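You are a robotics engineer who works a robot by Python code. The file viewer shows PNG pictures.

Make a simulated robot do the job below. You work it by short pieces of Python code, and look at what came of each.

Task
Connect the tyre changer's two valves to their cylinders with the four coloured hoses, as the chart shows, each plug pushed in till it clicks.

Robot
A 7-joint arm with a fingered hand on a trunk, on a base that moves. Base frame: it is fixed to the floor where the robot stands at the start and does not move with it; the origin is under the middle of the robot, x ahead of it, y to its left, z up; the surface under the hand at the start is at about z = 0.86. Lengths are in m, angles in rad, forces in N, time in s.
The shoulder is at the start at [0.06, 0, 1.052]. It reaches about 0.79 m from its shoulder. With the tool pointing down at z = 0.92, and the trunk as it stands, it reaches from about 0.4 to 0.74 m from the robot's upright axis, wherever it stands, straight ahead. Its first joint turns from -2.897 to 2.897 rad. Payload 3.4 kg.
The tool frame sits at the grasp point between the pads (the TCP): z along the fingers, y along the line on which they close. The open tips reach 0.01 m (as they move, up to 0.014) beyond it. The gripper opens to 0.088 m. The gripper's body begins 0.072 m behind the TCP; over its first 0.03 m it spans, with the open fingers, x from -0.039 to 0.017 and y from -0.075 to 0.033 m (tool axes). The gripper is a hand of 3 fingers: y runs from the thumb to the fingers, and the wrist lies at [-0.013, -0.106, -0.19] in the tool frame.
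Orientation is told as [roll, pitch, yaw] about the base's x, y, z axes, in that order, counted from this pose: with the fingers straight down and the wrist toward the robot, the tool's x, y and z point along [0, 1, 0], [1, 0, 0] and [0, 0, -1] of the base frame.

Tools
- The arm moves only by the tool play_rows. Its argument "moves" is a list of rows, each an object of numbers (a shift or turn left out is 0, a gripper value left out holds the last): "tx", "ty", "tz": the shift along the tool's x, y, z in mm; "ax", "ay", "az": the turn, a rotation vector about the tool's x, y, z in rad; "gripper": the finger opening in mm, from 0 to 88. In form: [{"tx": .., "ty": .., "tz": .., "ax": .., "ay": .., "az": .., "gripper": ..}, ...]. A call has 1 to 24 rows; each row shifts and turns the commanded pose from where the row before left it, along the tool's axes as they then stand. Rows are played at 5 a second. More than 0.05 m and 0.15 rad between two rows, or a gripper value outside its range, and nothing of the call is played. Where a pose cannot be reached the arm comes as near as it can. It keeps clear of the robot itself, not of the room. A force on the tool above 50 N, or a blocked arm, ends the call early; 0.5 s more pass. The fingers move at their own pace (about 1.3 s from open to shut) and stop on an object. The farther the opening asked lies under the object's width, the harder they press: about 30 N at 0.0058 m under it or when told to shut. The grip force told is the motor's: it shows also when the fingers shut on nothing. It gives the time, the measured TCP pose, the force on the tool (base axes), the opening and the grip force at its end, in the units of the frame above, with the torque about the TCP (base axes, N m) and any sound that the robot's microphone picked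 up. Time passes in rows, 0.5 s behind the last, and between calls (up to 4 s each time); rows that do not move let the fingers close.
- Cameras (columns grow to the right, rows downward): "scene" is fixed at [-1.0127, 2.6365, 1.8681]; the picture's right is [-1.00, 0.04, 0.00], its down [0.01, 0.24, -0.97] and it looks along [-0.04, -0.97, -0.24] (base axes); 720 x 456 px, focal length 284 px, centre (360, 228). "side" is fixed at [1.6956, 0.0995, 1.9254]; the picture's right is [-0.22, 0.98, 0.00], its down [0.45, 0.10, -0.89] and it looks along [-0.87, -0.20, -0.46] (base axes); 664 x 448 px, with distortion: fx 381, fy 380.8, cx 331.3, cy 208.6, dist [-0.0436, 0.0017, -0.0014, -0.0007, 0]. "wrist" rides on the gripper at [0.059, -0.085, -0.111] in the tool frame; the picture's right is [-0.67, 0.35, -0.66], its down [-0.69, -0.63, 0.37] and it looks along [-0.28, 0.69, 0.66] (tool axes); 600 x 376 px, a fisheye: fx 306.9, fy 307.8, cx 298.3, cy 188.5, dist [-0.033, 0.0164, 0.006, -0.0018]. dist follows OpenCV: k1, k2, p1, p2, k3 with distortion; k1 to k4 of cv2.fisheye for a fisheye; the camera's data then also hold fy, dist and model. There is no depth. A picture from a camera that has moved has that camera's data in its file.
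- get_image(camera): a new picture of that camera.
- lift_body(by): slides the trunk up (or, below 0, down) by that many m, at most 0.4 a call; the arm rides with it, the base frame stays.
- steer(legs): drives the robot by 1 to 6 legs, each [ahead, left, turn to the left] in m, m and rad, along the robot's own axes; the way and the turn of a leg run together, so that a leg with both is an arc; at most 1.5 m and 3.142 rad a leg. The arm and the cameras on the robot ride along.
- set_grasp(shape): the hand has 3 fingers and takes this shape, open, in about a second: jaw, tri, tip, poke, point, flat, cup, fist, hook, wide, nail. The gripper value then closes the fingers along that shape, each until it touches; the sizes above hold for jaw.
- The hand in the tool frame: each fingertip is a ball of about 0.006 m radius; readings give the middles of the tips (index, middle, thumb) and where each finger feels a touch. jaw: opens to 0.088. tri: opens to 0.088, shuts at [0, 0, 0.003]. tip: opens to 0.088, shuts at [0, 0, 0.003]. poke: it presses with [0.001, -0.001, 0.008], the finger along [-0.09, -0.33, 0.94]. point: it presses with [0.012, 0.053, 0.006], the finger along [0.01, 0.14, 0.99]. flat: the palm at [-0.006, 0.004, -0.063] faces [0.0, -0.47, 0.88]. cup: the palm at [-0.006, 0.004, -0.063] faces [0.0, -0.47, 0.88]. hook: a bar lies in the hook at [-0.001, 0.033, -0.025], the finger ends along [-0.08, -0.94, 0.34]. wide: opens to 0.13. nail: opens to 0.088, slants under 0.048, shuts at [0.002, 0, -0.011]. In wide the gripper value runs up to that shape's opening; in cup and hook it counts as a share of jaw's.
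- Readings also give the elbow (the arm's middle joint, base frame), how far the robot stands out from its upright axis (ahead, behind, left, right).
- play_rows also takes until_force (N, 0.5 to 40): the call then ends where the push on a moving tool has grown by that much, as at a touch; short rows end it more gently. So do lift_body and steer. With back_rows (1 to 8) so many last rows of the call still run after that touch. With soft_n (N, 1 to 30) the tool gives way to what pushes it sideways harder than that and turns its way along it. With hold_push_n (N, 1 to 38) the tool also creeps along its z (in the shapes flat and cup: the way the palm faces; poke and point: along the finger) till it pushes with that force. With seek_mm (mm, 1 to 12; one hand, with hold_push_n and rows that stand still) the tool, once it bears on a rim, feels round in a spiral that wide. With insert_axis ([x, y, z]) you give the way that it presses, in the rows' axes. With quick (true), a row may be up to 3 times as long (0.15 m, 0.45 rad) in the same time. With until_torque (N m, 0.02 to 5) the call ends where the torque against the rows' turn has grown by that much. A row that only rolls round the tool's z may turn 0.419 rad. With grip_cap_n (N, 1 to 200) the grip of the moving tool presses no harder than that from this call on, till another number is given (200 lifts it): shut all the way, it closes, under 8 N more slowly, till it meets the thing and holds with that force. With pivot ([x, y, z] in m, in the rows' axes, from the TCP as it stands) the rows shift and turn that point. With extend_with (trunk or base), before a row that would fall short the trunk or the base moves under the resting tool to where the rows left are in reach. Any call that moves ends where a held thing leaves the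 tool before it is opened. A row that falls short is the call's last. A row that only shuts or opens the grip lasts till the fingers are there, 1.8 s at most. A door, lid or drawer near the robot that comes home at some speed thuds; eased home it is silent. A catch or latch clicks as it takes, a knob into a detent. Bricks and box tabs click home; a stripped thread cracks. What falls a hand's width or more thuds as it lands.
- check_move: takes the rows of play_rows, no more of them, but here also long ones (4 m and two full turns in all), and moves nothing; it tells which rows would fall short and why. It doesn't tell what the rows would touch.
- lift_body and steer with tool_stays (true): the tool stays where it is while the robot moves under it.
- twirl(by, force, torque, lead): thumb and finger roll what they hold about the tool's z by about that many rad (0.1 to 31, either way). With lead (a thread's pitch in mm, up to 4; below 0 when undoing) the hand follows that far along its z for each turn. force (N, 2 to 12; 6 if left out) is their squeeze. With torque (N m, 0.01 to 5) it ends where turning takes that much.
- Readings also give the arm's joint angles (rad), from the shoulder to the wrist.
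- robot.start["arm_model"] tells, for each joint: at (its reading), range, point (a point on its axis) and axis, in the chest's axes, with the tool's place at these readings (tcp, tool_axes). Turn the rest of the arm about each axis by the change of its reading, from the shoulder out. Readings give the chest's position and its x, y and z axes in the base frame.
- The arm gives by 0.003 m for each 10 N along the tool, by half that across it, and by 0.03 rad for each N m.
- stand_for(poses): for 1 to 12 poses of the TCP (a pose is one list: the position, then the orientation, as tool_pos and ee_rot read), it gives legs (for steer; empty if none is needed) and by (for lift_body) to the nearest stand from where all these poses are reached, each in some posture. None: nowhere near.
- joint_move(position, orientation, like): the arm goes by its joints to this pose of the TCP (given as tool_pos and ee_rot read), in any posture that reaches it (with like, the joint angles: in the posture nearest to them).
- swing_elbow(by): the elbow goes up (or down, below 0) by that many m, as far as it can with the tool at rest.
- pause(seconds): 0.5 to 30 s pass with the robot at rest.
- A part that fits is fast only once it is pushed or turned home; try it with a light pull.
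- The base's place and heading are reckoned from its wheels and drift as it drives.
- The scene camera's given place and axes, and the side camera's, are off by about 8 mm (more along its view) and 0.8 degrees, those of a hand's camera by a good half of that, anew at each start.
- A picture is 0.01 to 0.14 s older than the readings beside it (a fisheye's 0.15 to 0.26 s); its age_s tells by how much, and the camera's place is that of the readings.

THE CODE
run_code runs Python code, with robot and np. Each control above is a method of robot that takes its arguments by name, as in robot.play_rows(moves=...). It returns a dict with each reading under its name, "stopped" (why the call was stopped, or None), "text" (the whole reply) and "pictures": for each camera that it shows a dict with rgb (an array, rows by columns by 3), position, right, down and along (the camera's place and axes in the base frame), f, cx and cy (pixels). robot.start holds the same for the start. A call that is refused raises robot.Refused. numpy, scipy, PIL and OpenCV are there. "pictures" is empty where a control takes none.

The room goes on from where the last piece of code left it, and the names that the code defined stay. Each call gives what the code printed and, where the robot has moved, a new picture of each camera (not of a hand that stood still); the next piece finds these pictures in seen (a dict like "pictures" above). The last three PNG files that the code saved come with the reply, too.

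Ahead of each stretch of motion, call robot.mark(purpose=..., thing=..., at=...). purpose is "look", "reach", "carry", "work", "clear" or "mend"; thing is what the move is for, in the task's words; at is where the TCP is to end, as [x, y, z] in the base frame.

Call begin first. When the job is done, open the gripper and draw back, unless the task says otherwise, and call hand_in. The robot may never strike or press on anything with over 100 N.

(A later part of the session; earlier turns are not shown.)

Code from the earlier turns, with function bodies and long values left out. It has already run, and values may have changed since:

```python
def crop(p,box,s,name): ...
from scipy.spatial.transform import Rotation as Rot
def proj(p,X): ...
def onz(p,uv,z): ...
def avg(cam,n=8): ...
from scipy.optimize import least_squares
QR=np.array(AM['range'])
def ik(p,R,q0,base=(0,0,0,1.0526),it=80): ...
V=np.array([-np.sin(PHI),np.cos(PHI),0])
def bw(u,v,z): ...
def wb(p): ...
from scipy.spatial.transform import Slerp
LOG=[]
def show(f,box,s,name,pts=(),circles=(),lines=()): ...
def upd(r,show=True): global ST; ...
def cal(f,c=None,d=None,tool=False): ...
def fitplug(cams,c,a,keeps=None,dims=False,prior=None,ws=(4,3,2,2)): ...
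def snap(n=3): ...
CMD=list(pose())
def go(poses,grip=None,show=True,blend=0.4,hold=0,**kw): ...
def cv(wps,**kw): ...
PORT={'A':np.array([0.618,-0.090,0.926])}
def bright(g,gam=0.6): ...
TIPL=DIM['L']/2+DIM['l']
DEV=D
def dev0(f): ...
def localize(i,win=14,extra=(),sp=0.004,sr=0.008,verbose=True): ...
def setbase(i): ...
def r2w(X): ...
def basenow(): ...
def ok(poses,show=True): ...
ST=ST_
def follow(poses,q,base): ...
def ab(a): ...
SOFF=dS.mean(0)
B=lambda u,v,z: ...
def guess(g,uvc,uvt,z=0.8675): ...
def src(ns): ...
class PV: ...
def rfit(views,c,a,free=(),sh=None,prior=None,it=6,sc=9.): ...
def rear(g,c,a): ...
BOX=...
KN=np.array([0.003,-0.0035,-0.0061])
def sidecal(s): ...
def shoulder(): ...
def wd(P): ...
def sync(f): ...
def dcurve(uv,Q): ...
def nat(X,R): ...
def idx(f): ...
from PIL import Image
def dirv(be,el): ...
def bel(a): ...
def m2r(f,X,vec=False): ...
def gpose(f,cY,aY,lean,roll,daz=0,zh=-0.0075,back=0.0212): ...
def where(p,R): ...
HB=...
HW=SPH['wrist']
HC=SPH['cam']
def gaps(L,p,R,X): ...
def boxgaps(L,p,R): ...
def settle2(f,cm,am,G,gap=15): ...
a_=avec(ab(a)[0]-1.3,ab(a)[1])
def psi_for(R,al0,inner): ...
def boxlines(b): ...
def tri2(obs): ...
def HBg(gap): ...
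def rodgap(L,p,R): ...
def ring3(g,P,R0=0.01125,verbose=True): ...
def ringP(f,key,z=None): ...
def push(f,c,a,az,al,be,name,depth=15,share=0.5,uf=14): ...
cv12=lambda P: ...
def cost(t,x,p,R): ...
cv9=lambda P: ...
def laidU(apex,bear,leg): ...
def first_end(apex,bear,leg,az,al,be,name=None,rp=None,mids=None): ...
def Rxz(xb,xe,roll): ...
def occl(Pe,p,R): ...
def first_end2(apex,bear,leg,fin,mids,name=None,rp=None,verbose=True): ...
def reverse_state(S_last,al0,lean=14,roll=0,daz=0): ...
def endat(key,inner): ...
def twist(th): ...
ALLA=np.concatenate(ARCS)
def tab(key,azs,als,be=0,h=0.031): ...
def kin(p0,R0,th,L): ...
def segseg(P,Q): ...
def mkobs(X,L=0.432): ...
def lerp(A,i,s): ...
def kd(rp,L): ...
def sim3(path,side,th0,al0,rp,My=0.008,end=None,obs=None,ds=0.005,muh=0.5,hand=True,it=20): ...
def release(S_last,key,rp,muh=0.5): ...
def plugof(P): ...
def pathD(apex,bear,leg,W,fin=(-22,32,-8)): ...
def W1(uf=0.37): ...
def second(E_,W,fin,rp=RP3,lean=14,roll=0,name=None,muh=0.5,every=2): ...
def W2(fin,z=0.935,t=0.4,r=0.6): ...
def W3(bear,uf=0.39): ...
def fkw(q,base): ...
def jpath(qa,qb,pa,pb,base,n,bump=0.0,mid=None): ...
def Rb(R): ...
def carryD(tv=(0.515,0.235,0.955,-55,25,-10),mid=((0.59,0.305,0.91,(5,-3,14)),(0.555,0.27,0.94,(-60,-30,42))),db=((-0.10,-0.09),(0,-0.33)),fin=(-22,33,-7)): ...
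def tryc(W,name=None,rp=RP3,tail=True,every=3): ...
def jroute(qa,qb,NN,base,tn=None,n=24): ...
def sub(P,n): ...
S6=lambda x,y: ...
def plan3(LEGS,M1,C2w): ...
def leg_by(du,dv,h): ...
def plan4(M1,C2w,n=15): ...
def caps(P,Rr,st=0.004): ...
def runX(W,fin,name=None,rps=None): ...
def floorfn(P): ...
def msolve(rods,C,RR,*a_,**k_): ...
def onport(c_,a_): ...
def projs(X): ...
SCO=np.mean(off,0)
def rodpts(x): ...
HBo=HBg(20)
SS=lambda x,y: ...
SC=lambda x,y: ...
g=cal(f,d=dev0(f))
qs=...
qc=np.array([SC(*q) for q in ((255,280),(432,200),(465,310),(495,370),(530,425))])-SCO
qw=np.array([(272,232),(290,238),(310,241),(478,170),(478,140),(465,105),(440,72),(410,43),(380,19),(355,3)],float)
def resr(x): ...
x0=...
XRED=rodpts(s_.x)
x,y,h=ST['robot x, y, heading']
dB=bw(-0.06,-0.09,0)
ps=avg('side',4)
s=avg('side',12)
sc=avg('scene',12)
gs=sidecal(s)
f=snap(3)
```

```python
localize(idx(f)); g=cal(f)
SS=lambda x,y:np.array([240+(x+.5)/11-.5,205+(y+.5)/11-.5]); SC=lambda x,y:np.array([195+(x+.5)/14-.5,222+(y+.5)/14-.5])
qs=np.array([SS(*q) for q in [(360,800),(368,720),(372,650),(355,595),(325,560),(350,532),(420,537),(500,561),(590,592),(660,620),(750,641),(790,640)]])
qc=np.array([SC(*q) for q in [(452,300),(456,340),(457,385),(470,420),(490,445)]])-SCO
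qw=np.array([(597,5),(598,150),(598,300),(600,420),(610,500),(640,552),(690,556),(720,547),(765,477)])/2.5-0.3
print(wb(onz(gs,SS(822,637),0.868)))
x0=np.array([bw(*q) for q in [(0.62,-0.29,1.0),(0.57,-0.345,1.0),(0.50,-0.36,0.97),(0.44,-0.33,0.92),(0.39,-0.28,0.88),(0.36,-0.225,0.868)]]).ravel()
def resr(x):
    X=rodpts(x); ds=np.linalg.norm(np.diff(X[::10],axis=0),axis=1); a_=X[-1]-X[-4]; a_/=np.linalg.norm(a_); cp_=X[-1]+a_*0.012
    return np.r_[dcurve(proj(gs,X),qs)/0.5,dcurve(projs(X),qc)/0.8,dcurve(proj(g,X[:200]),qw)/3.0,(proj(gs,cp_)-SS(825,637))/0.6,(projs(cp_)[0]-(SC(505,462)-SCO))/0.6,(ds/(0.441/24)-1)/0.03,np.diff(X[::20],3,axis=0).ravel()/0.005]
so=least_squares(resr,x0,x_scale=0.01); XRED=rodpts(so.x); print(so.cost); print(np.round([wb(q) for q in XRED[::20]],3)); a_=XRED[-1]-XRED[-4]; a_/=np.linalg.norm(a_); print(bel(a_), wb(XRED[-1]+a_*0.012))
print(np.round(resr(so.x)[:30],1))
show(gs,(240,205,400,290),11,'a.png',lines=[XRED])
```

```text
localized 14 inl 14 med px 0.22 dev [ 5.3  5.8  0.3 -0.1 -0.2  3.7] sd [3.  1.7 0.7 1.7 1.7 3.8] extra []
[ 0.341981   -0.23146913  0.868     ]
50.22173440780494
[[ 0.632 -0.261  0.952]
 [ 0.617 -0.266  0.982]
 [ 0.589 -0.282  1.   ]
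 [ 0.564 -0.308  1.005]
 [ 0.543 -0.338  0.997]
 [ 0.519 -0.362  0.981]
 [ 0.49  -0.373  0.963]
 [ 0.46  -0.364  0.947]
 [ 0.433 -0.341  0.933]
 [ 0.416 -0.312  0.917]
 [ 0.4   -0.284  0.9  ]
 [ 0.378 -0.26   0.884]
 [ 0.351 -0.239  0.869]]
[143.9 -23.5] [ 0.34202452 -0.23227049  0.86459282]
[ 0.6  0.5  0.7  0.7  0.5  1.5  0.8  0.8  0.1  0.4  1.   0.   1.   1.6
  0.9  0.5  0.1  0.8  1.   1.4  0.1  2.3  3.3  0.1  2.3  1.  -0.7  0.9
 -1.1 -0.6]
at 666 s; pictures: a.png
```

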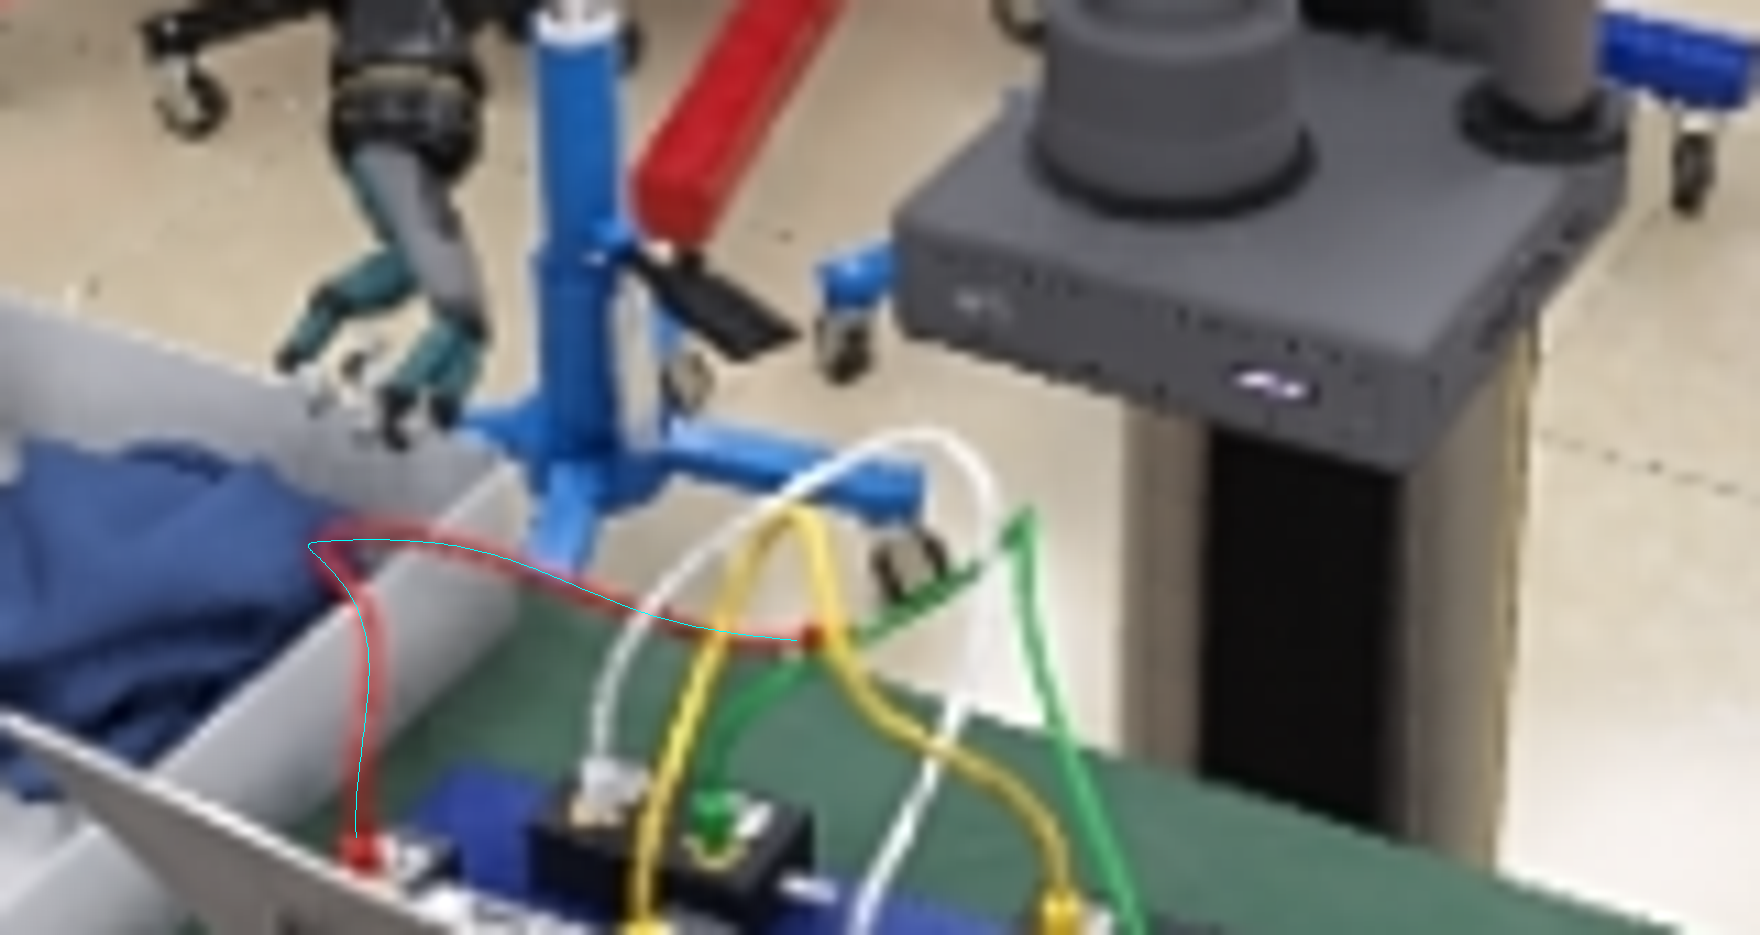

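```python
setbase(idx(f)); sync(f)
cR=bw(0.343,-0.232,0.867); aR=dirv(138,-10)
q0=np.array(ST['joint angles'] if 'joint angles' in ST else ST[[k for k in ST if 'joint' in k][0]]); print([k for k in ST if 'joint' in k],q0)
base=basenow(); print(base, wb(r2w(shoulder())))
for lean,roll in ((12,0),(12,-10),(12,10),(20,0)):
    G=gpose(f,cR,aR,lean,roll,0,zh=-0.0073,back=0.0206); H=(G[0]-G[1][:,2]*0.04,G[1])
    q,e,el=ik(*H,q0,base); q2,e2,el2=ik(*G,q,base)
    print(lean,roll,wd([H,G]),np.round(q,2),round(e,4),np.round(q2,2),round(e2,4),[int(boxgaps(L,*G).min()*1e3) for L in (HB,HC,HW)],[int(gaps(L,*G,XRED[:200]).min()*1e3) for L in (HB,HC,HW)])
G=gpose(f,cR,aR,12,0,0,zh=-0.0073,back=0.0206); where(*G); print(np.round(QR,2))
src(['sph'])
```

```text
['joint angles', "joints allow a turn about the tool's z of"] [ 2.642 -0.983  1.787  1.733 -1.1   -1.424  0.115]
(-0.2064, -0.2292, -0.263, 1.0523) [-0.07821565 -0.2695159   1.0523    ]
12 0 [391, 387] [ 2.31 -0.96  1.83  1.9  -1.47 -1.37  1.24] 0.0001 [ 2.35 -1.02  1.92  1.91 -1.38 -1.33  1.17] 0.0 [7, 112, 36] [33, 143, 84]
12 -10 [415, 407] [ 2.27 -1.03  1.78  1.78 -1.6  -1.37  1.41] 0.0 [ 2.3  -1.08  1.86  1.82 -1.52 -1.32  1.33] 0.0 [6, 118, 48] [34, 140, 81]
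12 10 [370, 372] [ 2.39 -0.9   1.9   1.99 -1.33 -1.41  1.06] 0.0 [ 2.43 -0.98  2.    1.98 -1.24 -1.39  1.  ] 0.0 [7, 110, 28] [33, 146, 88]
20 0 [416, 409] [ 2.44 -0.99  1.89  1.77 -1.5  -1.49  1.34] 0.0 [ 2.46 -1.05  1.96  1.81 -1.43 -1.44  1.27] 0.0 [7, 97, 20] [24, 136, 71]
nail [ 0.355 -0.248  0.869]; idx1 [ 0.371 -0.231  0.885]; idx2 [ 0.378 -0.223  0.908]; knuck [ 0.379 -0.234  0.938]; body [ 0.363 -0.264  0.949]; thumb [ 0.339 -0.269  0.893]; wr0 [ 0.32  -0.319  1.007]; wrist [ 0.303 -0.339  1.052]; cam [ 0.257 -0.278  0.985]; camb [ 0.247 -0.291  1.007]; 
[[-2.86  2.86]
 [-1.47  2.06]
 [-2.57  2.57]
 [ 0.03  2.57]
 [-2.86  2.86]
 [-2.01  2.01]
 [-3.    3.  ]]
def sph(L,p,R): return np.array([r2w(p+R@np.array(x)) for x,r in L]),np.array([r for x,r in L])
at 666 s; pictures: none, as the robot has not moved
```

```python
H=(G[0]-G[1][:,2]*0.045,G[1]); qH,e,_=ik(*H,q0,base)
N0=CMD[0]+CMD[1]@KN; NH=H[0]+H[1]@KN
print(wb(r2w(N0)),wb(r2w(NH)))
PP=cv([nat(B(0.415,-0.365,1.008),Slerp([0,1],Rot.from_matrix([CMD[1],H[1]]))(0.3).as_matrix()),nat(B(0.375,-0.295,0.975),Slerp([0,1],Rot.from_matrix([CMD[1],H[1]]))(0.75).as_matrix()),H],step=0.03,astep=0.13)
print(len(PP),ok(PP),wd(PP))
print([int(gaps(HBg(20)+HC+HW,*w,XRED).min()*1e3) for w in PP]); print([int(boxgaps(HBg(20)+HC+HW,*w).min()*1e3) for w in PP]); print([int(gaps(HBg(20)+HC+HW,*w,ALLA).min()*1e3) for w in PP])
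Q=follow(PP,q0,base); print(np.round(Q[::2],2))
```

```text
[ 0.45401494 -0.39458737  0.99521897] [ 0.3564774  -0.24886735  0.91406799]
11 True [419, 414, 410, 408, 405, 402, 400, 398, 394, 392, 391]
[45, 56, 65, 70, 72, 71, 69, 64, 54, 40, 33]
[46, 53, 57, 57, 52, 48, 46, 50, 59, 55, 52]
[151, 151, 149, 144, 137, 130, 122, 117, 115, 114, 113]
[[ 2.6  -0.96  1.76  1.76 -1.14 -1.42  0.18]
 [ 2.49 -0.91  1.67  1.8  -1.3  -1.41  0.46]
 [ 2.39 -0.9   1.63  1.83 -1.41 -1.42  0.73]
 [ 2.32 -0.91  1.64  1.85 -1.47 -1.42  0.98]
 [ 2.29 -0.95  1.71  1.88 -1.48 -1.42  1.17]
 [ 2.3  -0.99  1.79  1.9  -1.45 -1.4   1.25]]
at 666 s; pictures: scene, wrist, side
```

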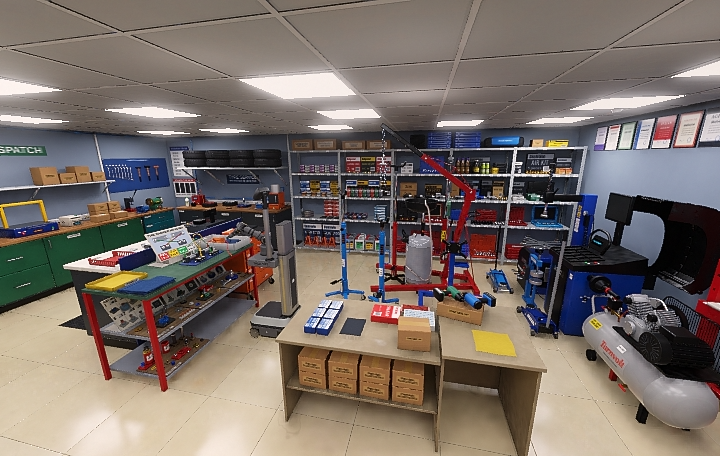

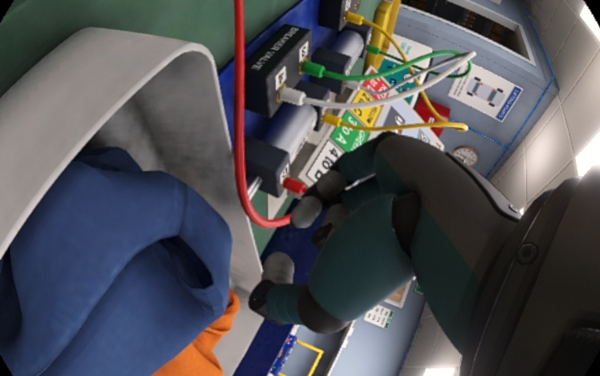

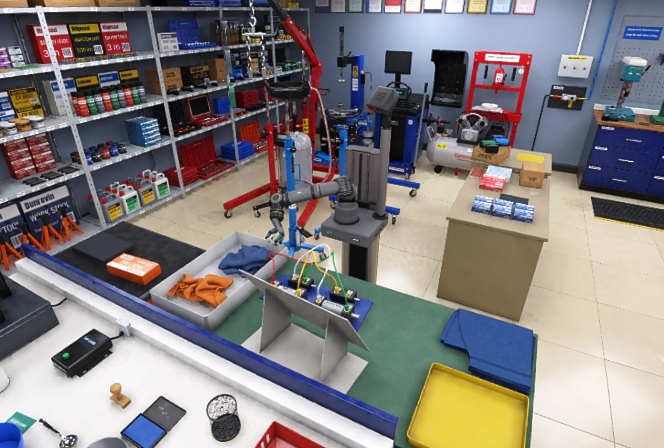

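```python
robot.mark(purpose='reach',thing='red hose, free plug',at=[float(x) for x in G[0]])
P1=cv([nat(B(0.415,-0.365,1.008),Slerp([0,1],Rot.from_matrix([CMD[1],H[1]]))(0.3).as_matrix()),nat(B(0.372,-0.290,0.968),Slerp([0,1],Rot.from_matrix([CMD[1],H[1]]))(0.78).as_matrix())],step=0.03,astep=0.13)
r=go(P1,grip=15,show=False); print(r['stopped'],r['contact_force'],r.get('heard'))
f1=snap(3); localize(idx(f1)); print(idx(f1))
Image.fromarray(bright(f1,0.75)['rgb']).resize((1500,940),Image.LANCZOS).save('c.png')
print(proj(cal(f1),cR))
```

```text
at [ 0.2867 -0.383   0.9646] off mm [ 0.1 -1.5  2. ] rot [ 0.002  0.002 -0.002]
None [0.6, 0.6, 0.4] None
localized 170 inl 169 med px 0.22 dev [ 4.   4.4  1.9 -2.9 -2.8  9.2] sd [0.8 1.  0.6 1.1 1.3 2.3] extra []
230
[150.07843687 167.19381416]
at 668 s; pictures: scene, wrist, side, c.png
```

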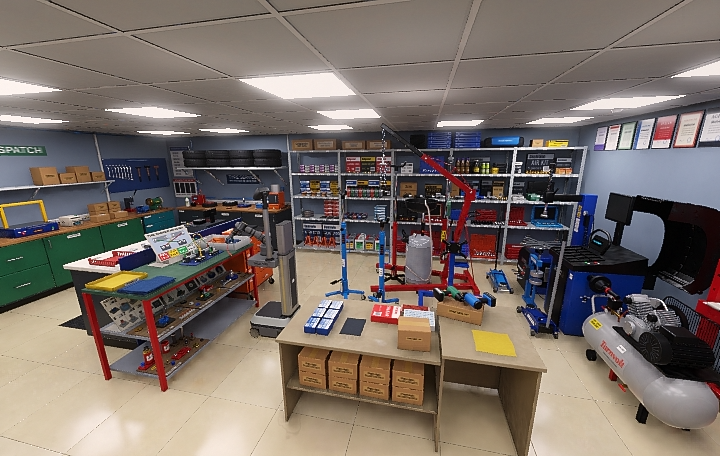

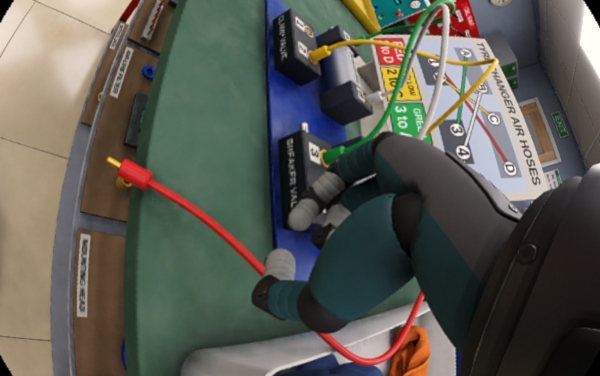

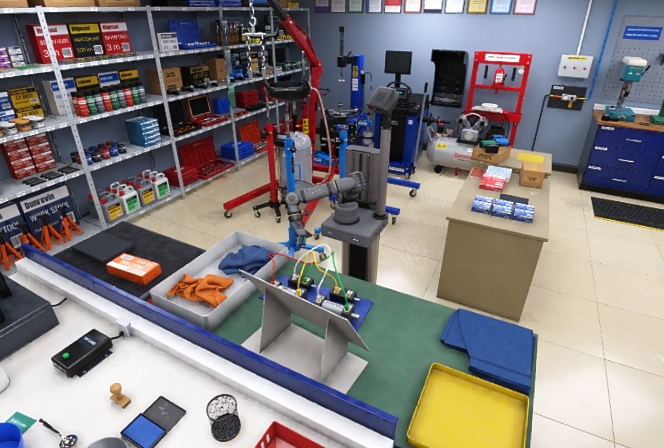

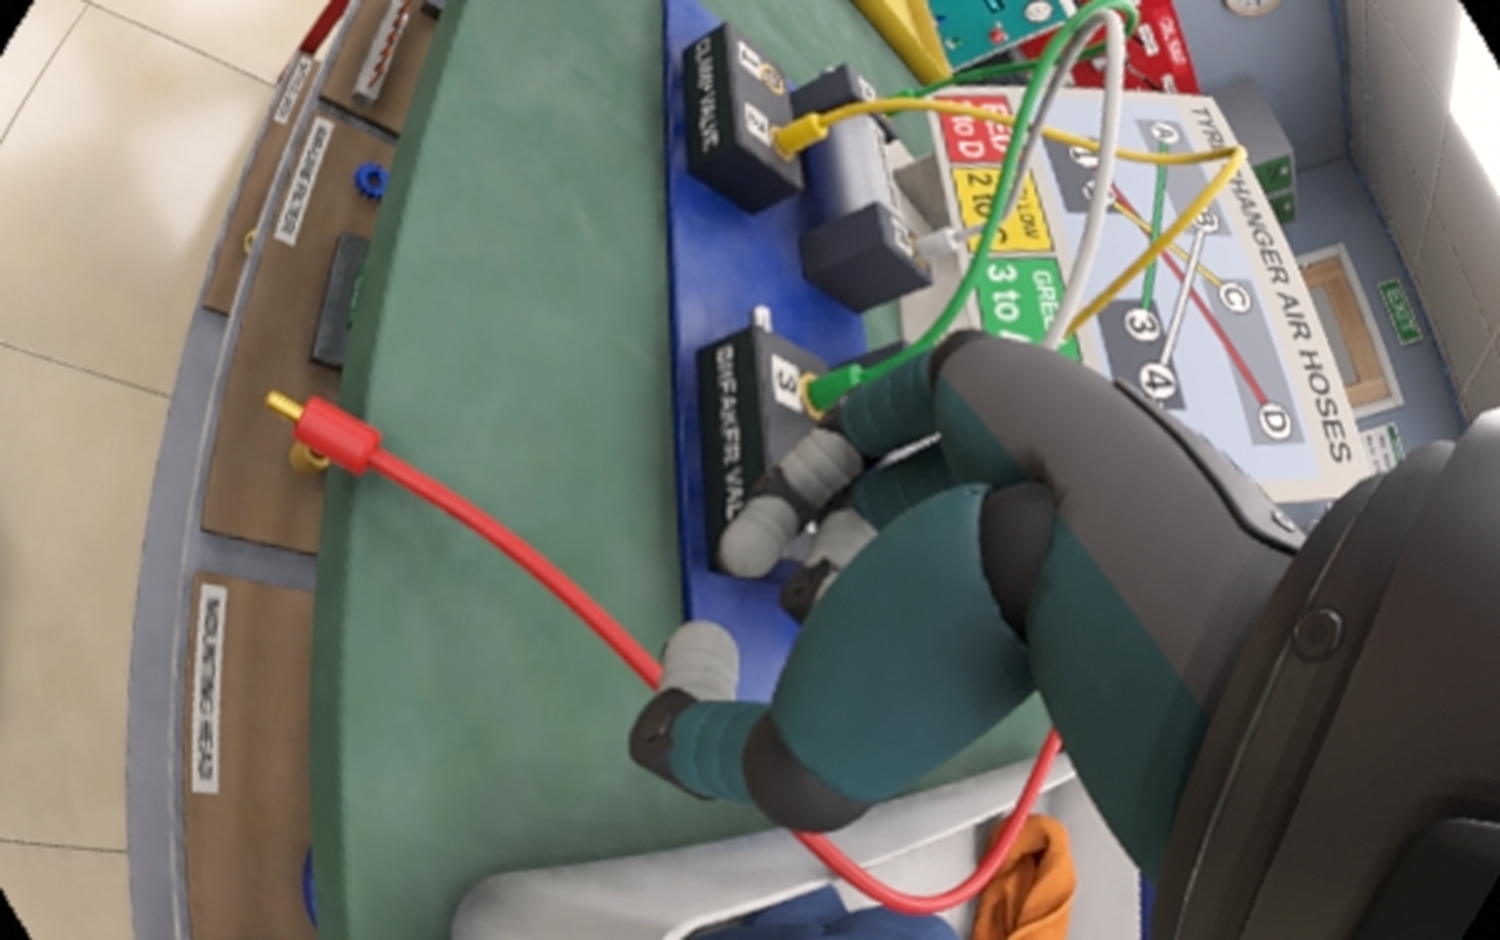

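```python
setbase(idx(f1)); g1=cal(f1)
c,a=guess(g1,(134.5,173.7),(108,159),0.866); print(wb(c),bel(a))
c,a,_=fitplug([bright(g1,0.8)],c,a,ws=(6,4,2,2)); print(np.round(wb(c),4),bel(a))
for k in range(2):
    v1=PV(g1,c,a,hide=rear(g1,c,a),sig=0.6,gam=1.3); c,a,sh,sd,rms=rfit([v1],c,a,it=6)
print(np.round(wb(c),4),bel(a),rms,np.round(sd*1e3,1))
cR,aR=c,a
for uv in [(465,0),(420,130),(375,330),(350,560),(343,800)]: print(np.round(wb(onz(g1,np.array(uv)/2.5-0.3,0.86)),4))
show(bright(g1,0.75),(90,120,230,260),8,'a.png',pts=[c,c+a*TIPL,c-a*0.0206],lines=[[bw(0.345,v_,0.86) for v_ in np.linspace(-0.3,-0.15,20)]])
```

```text
[ 0.33152542 -0.2398547   0.866     ] [167.3   0. ]
fit n [57] rms px 0.32 sd mm/mrad [ 0.4  0.3  0.9 12.  22.4]
[ 0.3318 -0.2392  0.8641] [163.1  -6.8]
[ 0.3326 -0.2392  0.8636] [156.5 -19.5] 2.592743325067508 [ 0.1  0.1  1.4  6.7 31.4]
[ 0.3428 -0.0235  0.86  ]
[ 0.3406 -0.1118  0.86  ]
[ 0.3408 -0.1998  0.86  ]
[ 0.342  -0.2732  0.86  ]
[ 0.3412 -0.3406  0.86  ]
at 668 s; pictures: a.png
```

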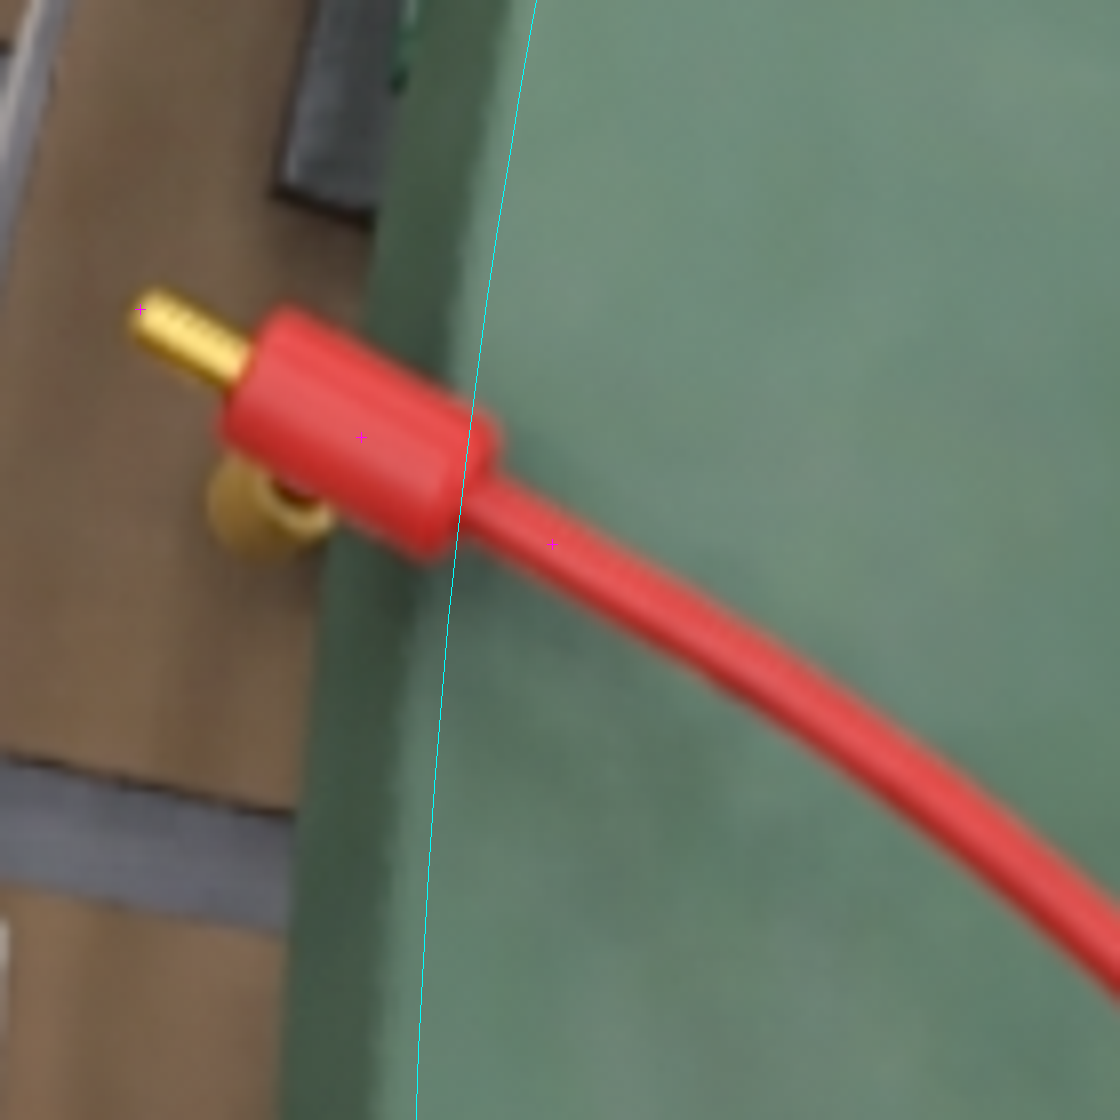

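```python
sync(f1); aR=dirv(156,-17)
G=gpose(f1,cR,aR,12,0,0,zh=-0.0073,back=0.0206); H=(G[0]-G[1][:,2]*0.03,G[1]); where(*G)
PP=cv([(G[0]-G[1][:,2]*0.055+0.012*B(0.4,-1,0)/1.08*0,Slerp([0,1],Rot.from_matrix([CMD[1],H[1]]))(0.75).as_matrix()),H],step=0.025,astep=0.13)
print(len(PP),ok(PP),wd(PP))
print([int(gaps(HBg(15)+HC+HW,*w,XRED[:220]).min()*1e3) for w in PP]); print([int(boxgaps(HBg(15)+HC+HW,*w).min()*1e3) for w in PP+[G]])
Q=follow(PP+[G],np.array(ST['joint angles']),basenow()); print(np.round(Q[-1],2))
if ok(PP):
    r=go(PP,show=False); print(r['stopped'],r['contact_force'],r.get('heard'))
    f2=snap(3); localize(idx(f2)); g2=cal(f2); print(proj(g2,cR))
    c,a,_=fitplug([bright(g1,0.8),bright(g2,0.8)],cR,aR,ws=(8,6,4,2,2)); print(np.round(wb(c),4),bel(a))
    for k in range(2):
        v1=PV(g1,c,a,hide=rear(g1,c,a),sig=0.6,gam=1.3); v2=PV(g2,c,a,hide=rear(g2,c,a),sig=0.6,gam=1.3); c,a,sh,sd,rms=rfit([v1,v2],c,a,it=6)
    print(np.round(wb(c),4),bel(a),rms,np.round(sd*1e3,1),sh)
    m=proj(g2,c); show(bright(g2,0.75),(int(m[0]-70),int(m[1]-60),int(m[0]+130),int(m[1]+100)),7,'a.png',pts=[c,c+a*TIPL,c-a*0.0206])
```

```text
nail [ 0.349 -0.25   0.867]; idx1 [ 0.357 -0.228  0.883]; idx2 [ 0.358 -0.218  0.905]; knuck [ 0.359 -0.227  0.936]; body [ 0.352 -0.259  0.948]; thumb [ 0.337 -0.274  0.891]; wr0 [ 0.321 -0.322  1.006]; wrist [ 0.307 -0.344  1.051]; cam [ 0.252 -0.304  0.975]; camb [ 0.244 -0.318  0.997]; 
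6 True [394, 386, 380, 380, 386, 391]
[66, 66, 61, 51, 37, 31]
[53, 63, 73, 65, 45, 35, 5]
[ 2.36 -1.05  1.91  1.89 -1.4  -1.44  0.86]
at [ 0.2737 -0.3322  0.8885] off mm [ 0.8  0.4 -2.2] rot [ 0.002 -0.004  0.002]
None [0.0, 0.1, -0.2] None
localized 68 inl 66 med px 0.3 dev [ 5.4  6.2  0.6  1.1 -0.3  3.9] sd [1.4 1.9 0.7 1.5 1.4 3.9] extra []
[228.37302613 224.23015839]
fit n [57, 57] rms px 0.51 sd mm/mrad [ 0.3  0.1  0.4 14.8 23.3]
[ 0.333  -0.2398  0.8625] [157.8 -15.7]
[ 0.3323 -0.2406  0.8651] [156.4 -21.1] 3.260830862586358 [ 0.1  0.1  0.7  3.5 14.4] {'R': 0.007, 'L': 0.024, 'cf': 0.0006, 'lc': 0.0014, 'rc': 0.0054, 'r': 0.00295, 'l': 0.01295, 'ct': 0.0011, 'dt': 0.001}
at 670 s; pictures: scene, wrist, side, a.png
```

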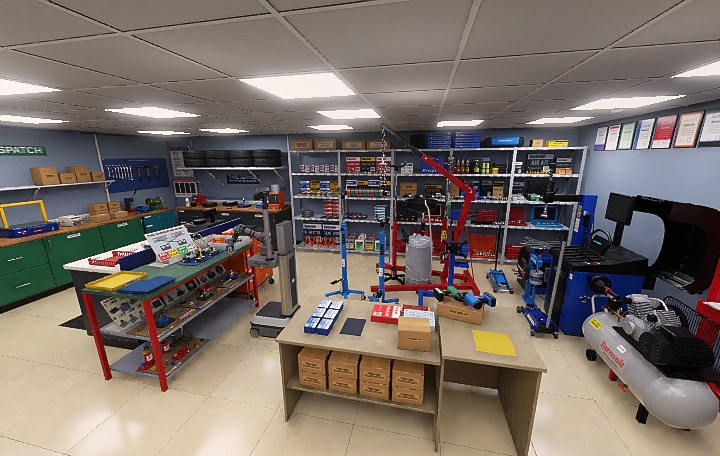

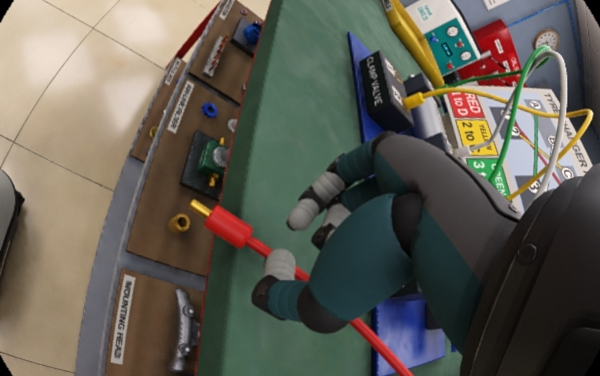

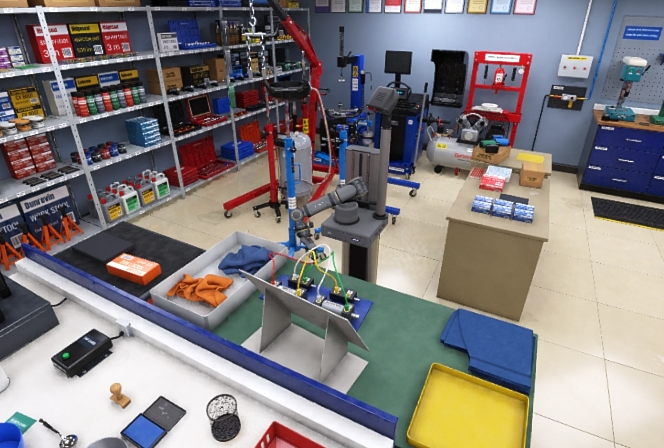

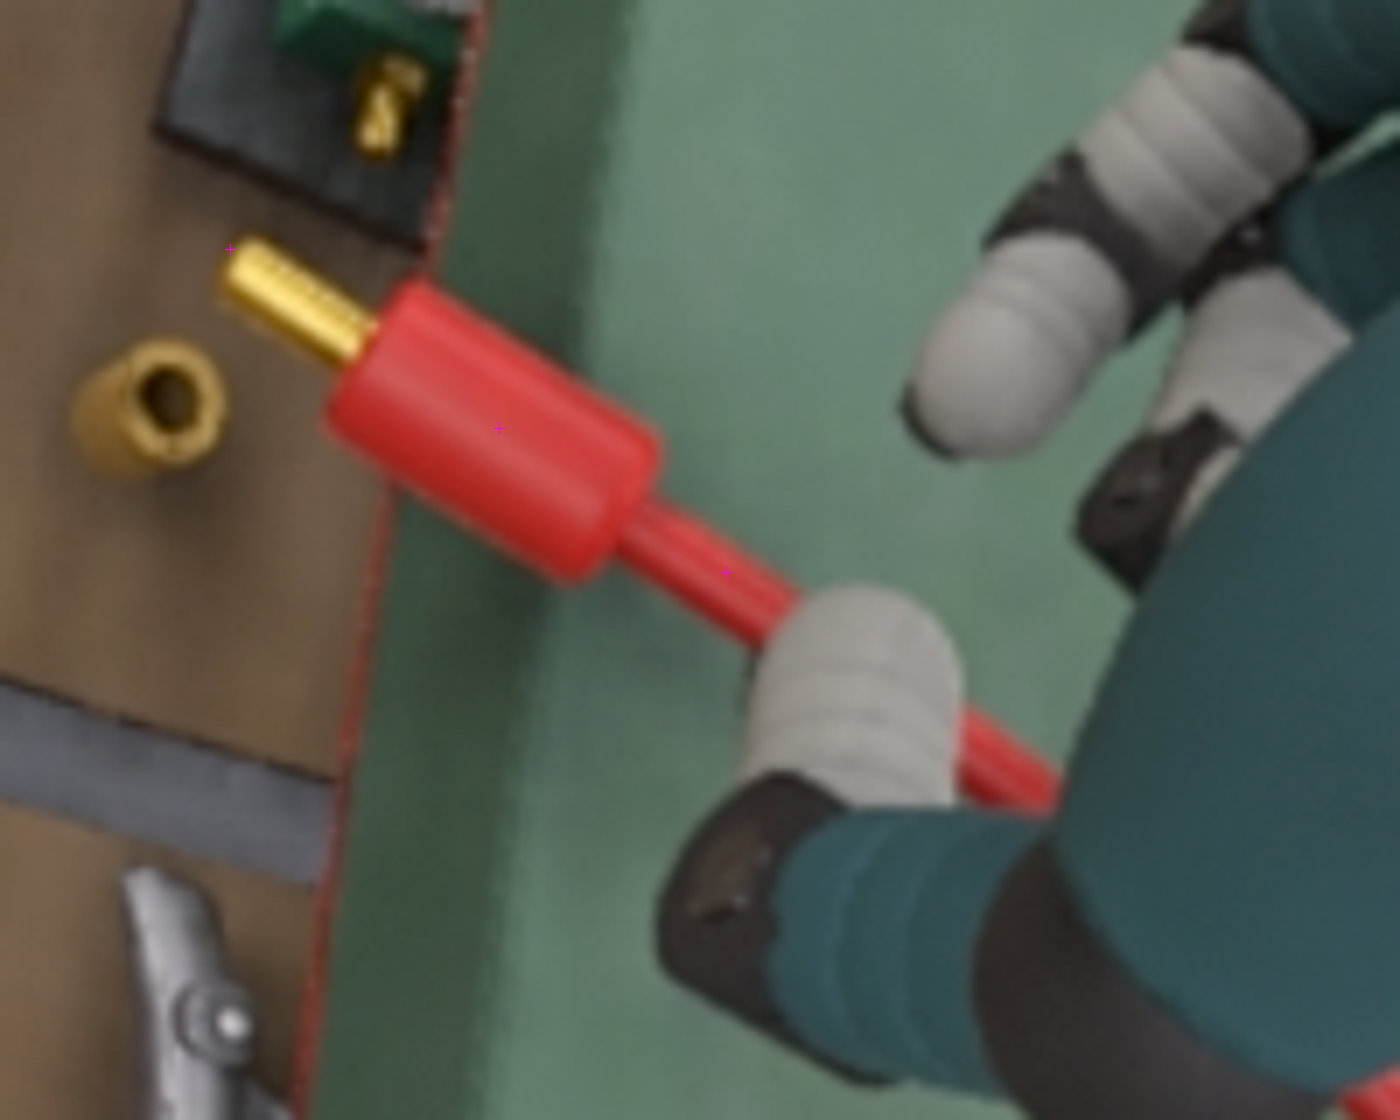

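```python
E2=np.array([wb(onz(g2,np.array([int(m[0]-70)+(x+.5)/7-.5,int(m[1]-60)+(y+.5)/7-.5]),0.86)) for x,y in [(636,20),(615,170),(595,330),(545,650),(515,850),(487,1080)]]); print(np.round(E2,4))
def rep(c,a,t):
    n=np.cross(a,V); n/=np.linalg.norm(n); n*=np.sign(n[2]); e=bw(ue,wb(c)[1],0.86)
    # closest point along the axis to the edge line
    A=np.array([a,-V,n]).T; x=np.linalg.solve(A,e-c)
    ct=f2['tR'].T@(m2r(f2,c)-f2['tp']); at=f2['tR'].T@m2r(f2,a,True); k=ct-at*0.0206
    print(t,np.round(wb(c),4),bel(a),'edge: along %.1f gap %.1f'%(x[0]*1e3,-x[2]*1e3),'neck in tool',np.round(k*1e3,1),ab(at))
ue=E2[:,0].mean(); rep(c,a,'two')
c2,a2,_=fitplug([bright(g2,0.8)],c,a,ws=(6,4,2,2)); rep(c2,a2,'edge fit')
c3,a3=c2,a2
for k in range(3):
    v2=PV(g2,c3,a3,hide=rear(g2,c3,a3),sig=0.6,gam=1.3); c3,a3,sh,sd,rms=rfit([v2],c3,a3,it=6)
rep(c3,a3,'render'); print(rms,np.round(sd*1e3,1))
# two views by the arm's own reckoning
g1b=cal(f1,d=None); d2=DEV[idx(f2)]; setbase(idx(f2)); g1b=cal(f1,d=dev0(f1))
c4,a4,_=fitplug([bright(g1b,0.8),bright(g2,0.8)],c3,a3,ws=(8,6,4,2,2)); rep(c4,a4,'two reck')
for k in range(2):
    v1=PV(g1b,c4,a4,hide=rear(g1b,c4,a4),sig=0.6,gam=1.3); v2=PV(g2,c4,a4,hide=rear(g2,c4,a4),sig=0.6,gam=1.3); c4,a4,sh,sd,rms=rfit([v1,v2],c4,a4,it=6)
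rep(c4,a4,'two reck render'); print(rms)
print(wb(g2['position']))
```

```text
[[ 0.3421 -0.1966  0.86  ]
 [ 0.3425 -0.2118  0.86  ]
 [ 0.3429 -0.2268  0.86  ]
 [ 0.3424 -0.2548  0.86  ]
 [ 0.3419 -0.2711  0.86  ]
 [ 0.3417 -0.2891  0.86  ]]
two [ 0.3323 -0.2406  0.8651] [156.4 -21.1] edge: along -7.8 gap 8.6 neck in tool [ 2.4 -5.  16.5] [16.2 -0.7]
fit n [57] rms px 0.31 sd mm/mrad [ 0.4  0.3  0.8 37.  58.8]
edge fit [ 0.333  -0.2401  0.8626] [158.5 -16.5] edge: along -8.5 gap 5.3 neck in tool [ 1.8 -3.5 20.6] [11.7 -2.6]
render [ 0.3328 -0.241   0.864 ] [155.  -23.8] edge: along -7.3 gap 7.7 neck in tool [ 2.2 -5.5 16.7] [19.   0.7]
2.4302116621194148 [ 0.1  0.1  1.1  3.9 16.3]
fit n [20, 57] rms px 0.4 sd mm/mrad [ 0.3  0.2  0.5 15.3 24.1]
two reck [ 0.333  -0.2403  0.8628] [158.2 -16.6] edge: along -8.5 gap 5.5 neck in tool [ 1.7 -3.7 20.4] [11.8 -2.4]
two reck render [ 0.3338 -0.2398  0.8617] [156.2 -22.1] edge: along -7.6 gap 4.9 neck in tool [ 1.7 -3.7 19.7] [17.2 -0.5]
2.984292493774829
[ 0.25361066 -0.29894799  0.99825305]
at 670 s; pictures: none, as the robot has not moved
```

```python
cR=bw(0.3329,-0.2405,0.8635); aR=dirv(156,-20.5)
Gt=gpose(f2,cR,aR,12,0,0,zh=-0.0073,back=0.0206); where(*Gt)
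f3=settle2(f2,cR,aR,Gt)
print(ST['contact_force'], [ (k,ST[k]) for k in ST if 'tip' in k or 'touch' in k])
```

```text
nail [ 0.349 -0.251  0.869]; idx1 [ 0.356 -0.229  0.885]; idx2 [ 0.356 -0.218  0.907]; knuck [ 0.355 -0.226  0.938]; body [ 0.348 -0.258  0.951]; thumb [ 0.336 -0.275  0.893]; wr0 [ 0.313 -0.319  1.009]; wrist [ 0.297 -0.34   1.053]; cam [ 0.246 -0.303  0.973]; camb [ 0.236 -0.316  0.995]; 
rows 4 [29, 20, 11, 7]
at [ 0.2707 -0.337   0.8649] off mm [-2.5  0.8  1.6] rot [-0.002  0.003 -0.002]
None [0.6, -0.6, 1.2]
fit n [17] rms px 0.39 sd mm/mrad [ 0.5  0.6  0.8 50.3 69.9]
[22.5  2.5  0.7] [ 2.3 -4. ] at nails [ 2.5  3.9 -0.2] rms 2.5
[0.6, -0.6, 1.2] [('fingertips', [[0.0022, 0.0135, -0.0111], [-0.008, -0.0032, -0.04], [0.0015, -0.0137, -0.0111]]), ('touch', [[0.0067, 0.0011, -0.0049], None, [0.0049, -0.0078, -0.0037]])]
at 672 s; pictures: scene, wrist, side, a.png
```

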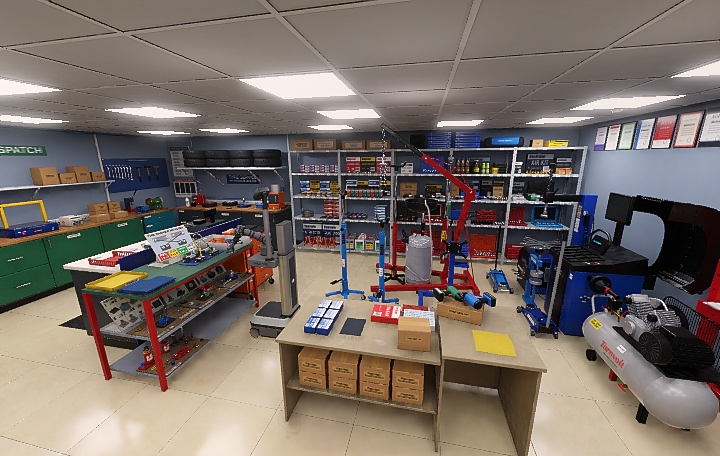

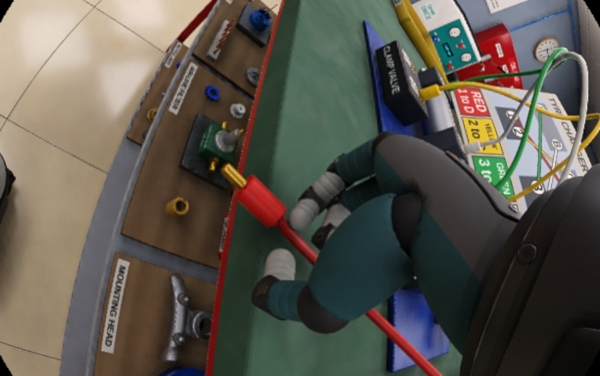

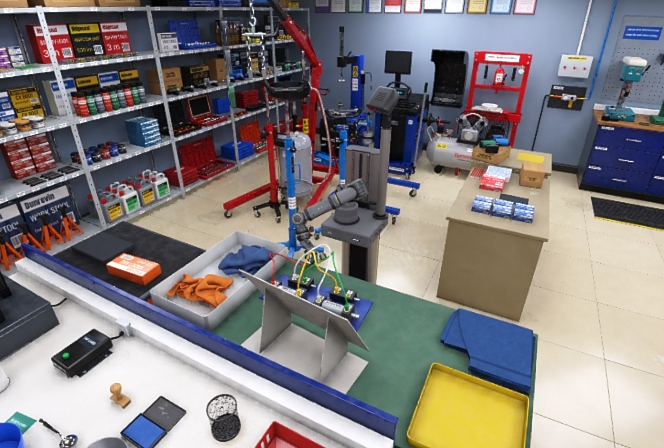

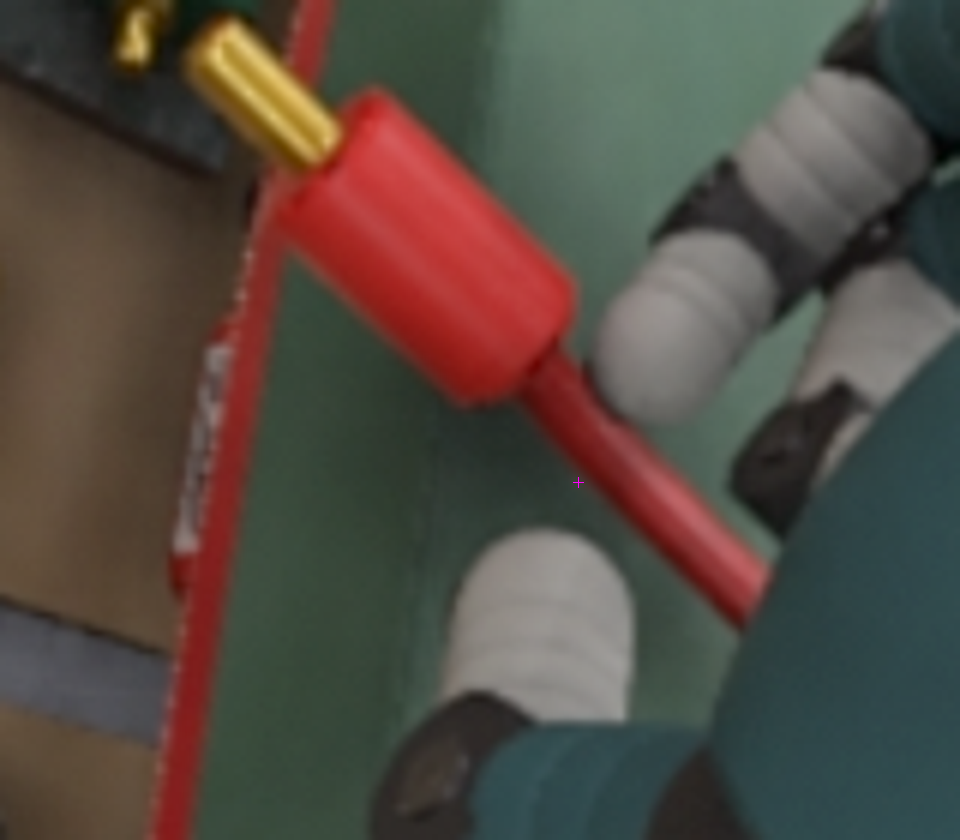

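```python
localize(idx(f3)); g3=cal(f3)
cc,aa=f3['plug']; d3=DEV[idx(f3)]; Rm=Rot.from_rotvec(d3[3:]).as_matrix()
cm=f3['tp']+d3[:3]+Rm@f3['tR']@cc; am=Rm@f3['tR']@aa; print(np.round(wb(cm),4),bel(am),'neck',np.round(wb(cm-am*0.0206),4))
print('expected in tool',np.round(f3['tR'].T@(m2r(f3,cR)-f3['tp'])*1e3,1),ab(f3['tR'].T@m2r(f3,aR,True)))
for t in ST['touch']:
    if t: print(np.round(wb(f3['tp']+d3[:3]+Rm@f3['tR']@np.array(t)),4))
for t in ST['fingertips']: print('tip',np.round(wb(f3['tp']+d3[:3]+Rm@f3['tR']@np.array(t)),4))
print(LOG[-1]['text'])
n=0
for L in LOG[::-1]:
    if L.get('touch') and any(L['touch']) and L.get('fingertips') and abs(L['fingertips'][0][1])>0.011:
        print(L.get('time'),L['fingertips'][0],L['fingertips'][2],L['touch'],L['contact_force']); n+=1
        if n>14: break
show(bright(g3,0.75),(200,140,360,300),7,'a.png',pts=[cR,cR+aR*TIPL,cR-aR*0.0206])
```

```text
localized 67 inl 66 med px 0.34 dev [ 7.6  6.1  0.4  0.1 -0.3  3.2] sd [1.5 1.7 0.7 1.5 1.4 3.7] extra []
[ 0.3341 -0.2379  0.8613] [160.  -10.7] neck [ 0.3531 -0.2448  0.8651]
expected in tool [22.2 -0.4 -1.5] [12.1 -0.1]
[ 0.347  -0.2452  0.8691]
[ 0.3451 -0.2541  0.8682]
tip [ 0.3553 -0.2353  0.8758]
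tip [ 0.3539 -0.2529  0.906 ]
tip [ 0.3448 -0.2604  0.876 ]
time_s: 671.6
tool_pos: [0.2714, -0.3378, 0.8643]
ee_rot: [-0.146, 0.006, 0.89]
contact_force: [0.6, -0.6, 1.2]
moment: [0.0, 0.02, 0.04]
finger_gap: 0.0153
grasp_force: 0.2
shape: nail
fingertips: [[0.0022, 0.0135, -0.0111], [-0.008, -0.0032, -0.04], [0.0015, -0.0137, -0.0111]]
joint angles: [2.33, -1.031, 1.881, 1.946, -1.384, -1.408, 0.799]
elbow: [0.0602, -0.1575, 1.1751]
joints allow a turn about the tool's z of: [4.538, -4.887]
trunk travel left (down, up): [-0.524, 0.066]
robot x, y, heading: [-0.2063, -0.2292, -0.263]
stands out: [0.518, 0.276, 0.281, 0.279]
chest position: [-0.2065, -0.2287, 1.0523]
chest axes: [[0.9658, -0.2592, 0.0001], [0.2592, 0.9658, -0.0007], [0.0, 0.0007, 1.0]]
None [0.0016, 0.0137, -0.0123] [0.0014, -0.0143, -0.011] [[0.0043, 0.0115, -0.0048], None, None] [1.2, 0.0, 2.7]
None [0.0019, 0.0129, -0.0097] [0.0026, -0.0143, -0.0113] [[0.0005, 0.0304, -0.0156], None, None] [-1.0, 0.4, 0.7]
None [0.002, 0.0136, -0.0103] [0.0022, -0.0141, -0.0116] [None, None, [-0.0016, -0.0363, -0.0096]] [-0.1, 0.6, 1.7]
None [0.0016, 0.0158, -0.0116] [0.0022, -0.0165, -0.0116] [[0.0048, 0.0128, -0.0038], None, None] [-0.3, 0.2, 0.3]
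None [0.002, 0.0167, -0.0116] [0.0017, -0.0159, -0.0123] [[0.0053, 0.0127, -0.0043], None, None] [0.7, -0.3, 2.8]
None [0.0051, 0.0173, 0.0036] [0.0007, -0.0179, 0.0036] [None, [-0.0129, 0.0161, 0.0105], [-0.0039, -0.0199, 0.0101]] [1.4, 0.9, 0.4]
None [0.0062, 0.0115, 0.003] [0.0004, -0.0113, 0.0019] [[0.0065, 0.0073, 0.0031], [-0.0108, 0.0065, 0.0046], [-0.0003, -0.0073, 0.0018]] [0.1, 0.1, 1.6]
None [0.0048, 0.0182, 0.003] [-0.0002, -0.0182, 0.0028] [None, [-0.0126, 0.0155, 0.0102], None] [0.0, -0.6, 1.9]
None [0.005, 0.0178, 0.003] [-0.0004, -0.0189, 0.0024] [None, [-0.0127, 0.0166, 0.0092], None] [-1.1, -1.0, 0.1]
None [0.0053, 0.0111, 0.0029] [0.0003, -0.0114, 0.0024] [[0.0052, 0.0078, 0.0028], None, [0.0008, -0.0058, 0.0013]] [0.0, -0.3, 0.4]
None [0.0053, 0.0111, 0.0029] [0.0003, -0.0114, 0.0024] [[0.0048, 0.0059, 0.0027], [-0.0087, 0.0051, 0.0011], [-0.0003, -0.0069, 0.0016]] [-0.3, 0.3, -0.1]
None [0.0053, 0.0111, 0.0029] [0.0003, -0.0114, 0.0024] [[0.0055, 0.0072, 0.003], [-0.0117, 0.0073, 0.0046], [-0.0003, -0.0071, 0.0008]] [0.5, 0.6, 2.1]
None [0.0052, 0.018, 0.0025] [0.0005, -0.0176, 0.002] [None, None, [-0.0051, -0.0197, 0.0087]] [-0.5, 0.9, 0.3]
None [0.0052, 0.018, 0.0025] [-0.0001, -0.0179, 0.0031] [None, [-0.0131, 0.0443, -0.0222], None] [0.0, 0.6, 0.3]
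None [0.0001, 0.0192, -0.0103] [0.0014, -0.0191, -0.0105] [None, [-0.0061, 0.0064, -0.019], None] [0.1, 0.1, 0.6]
at 672 s; pictures: a.png
```

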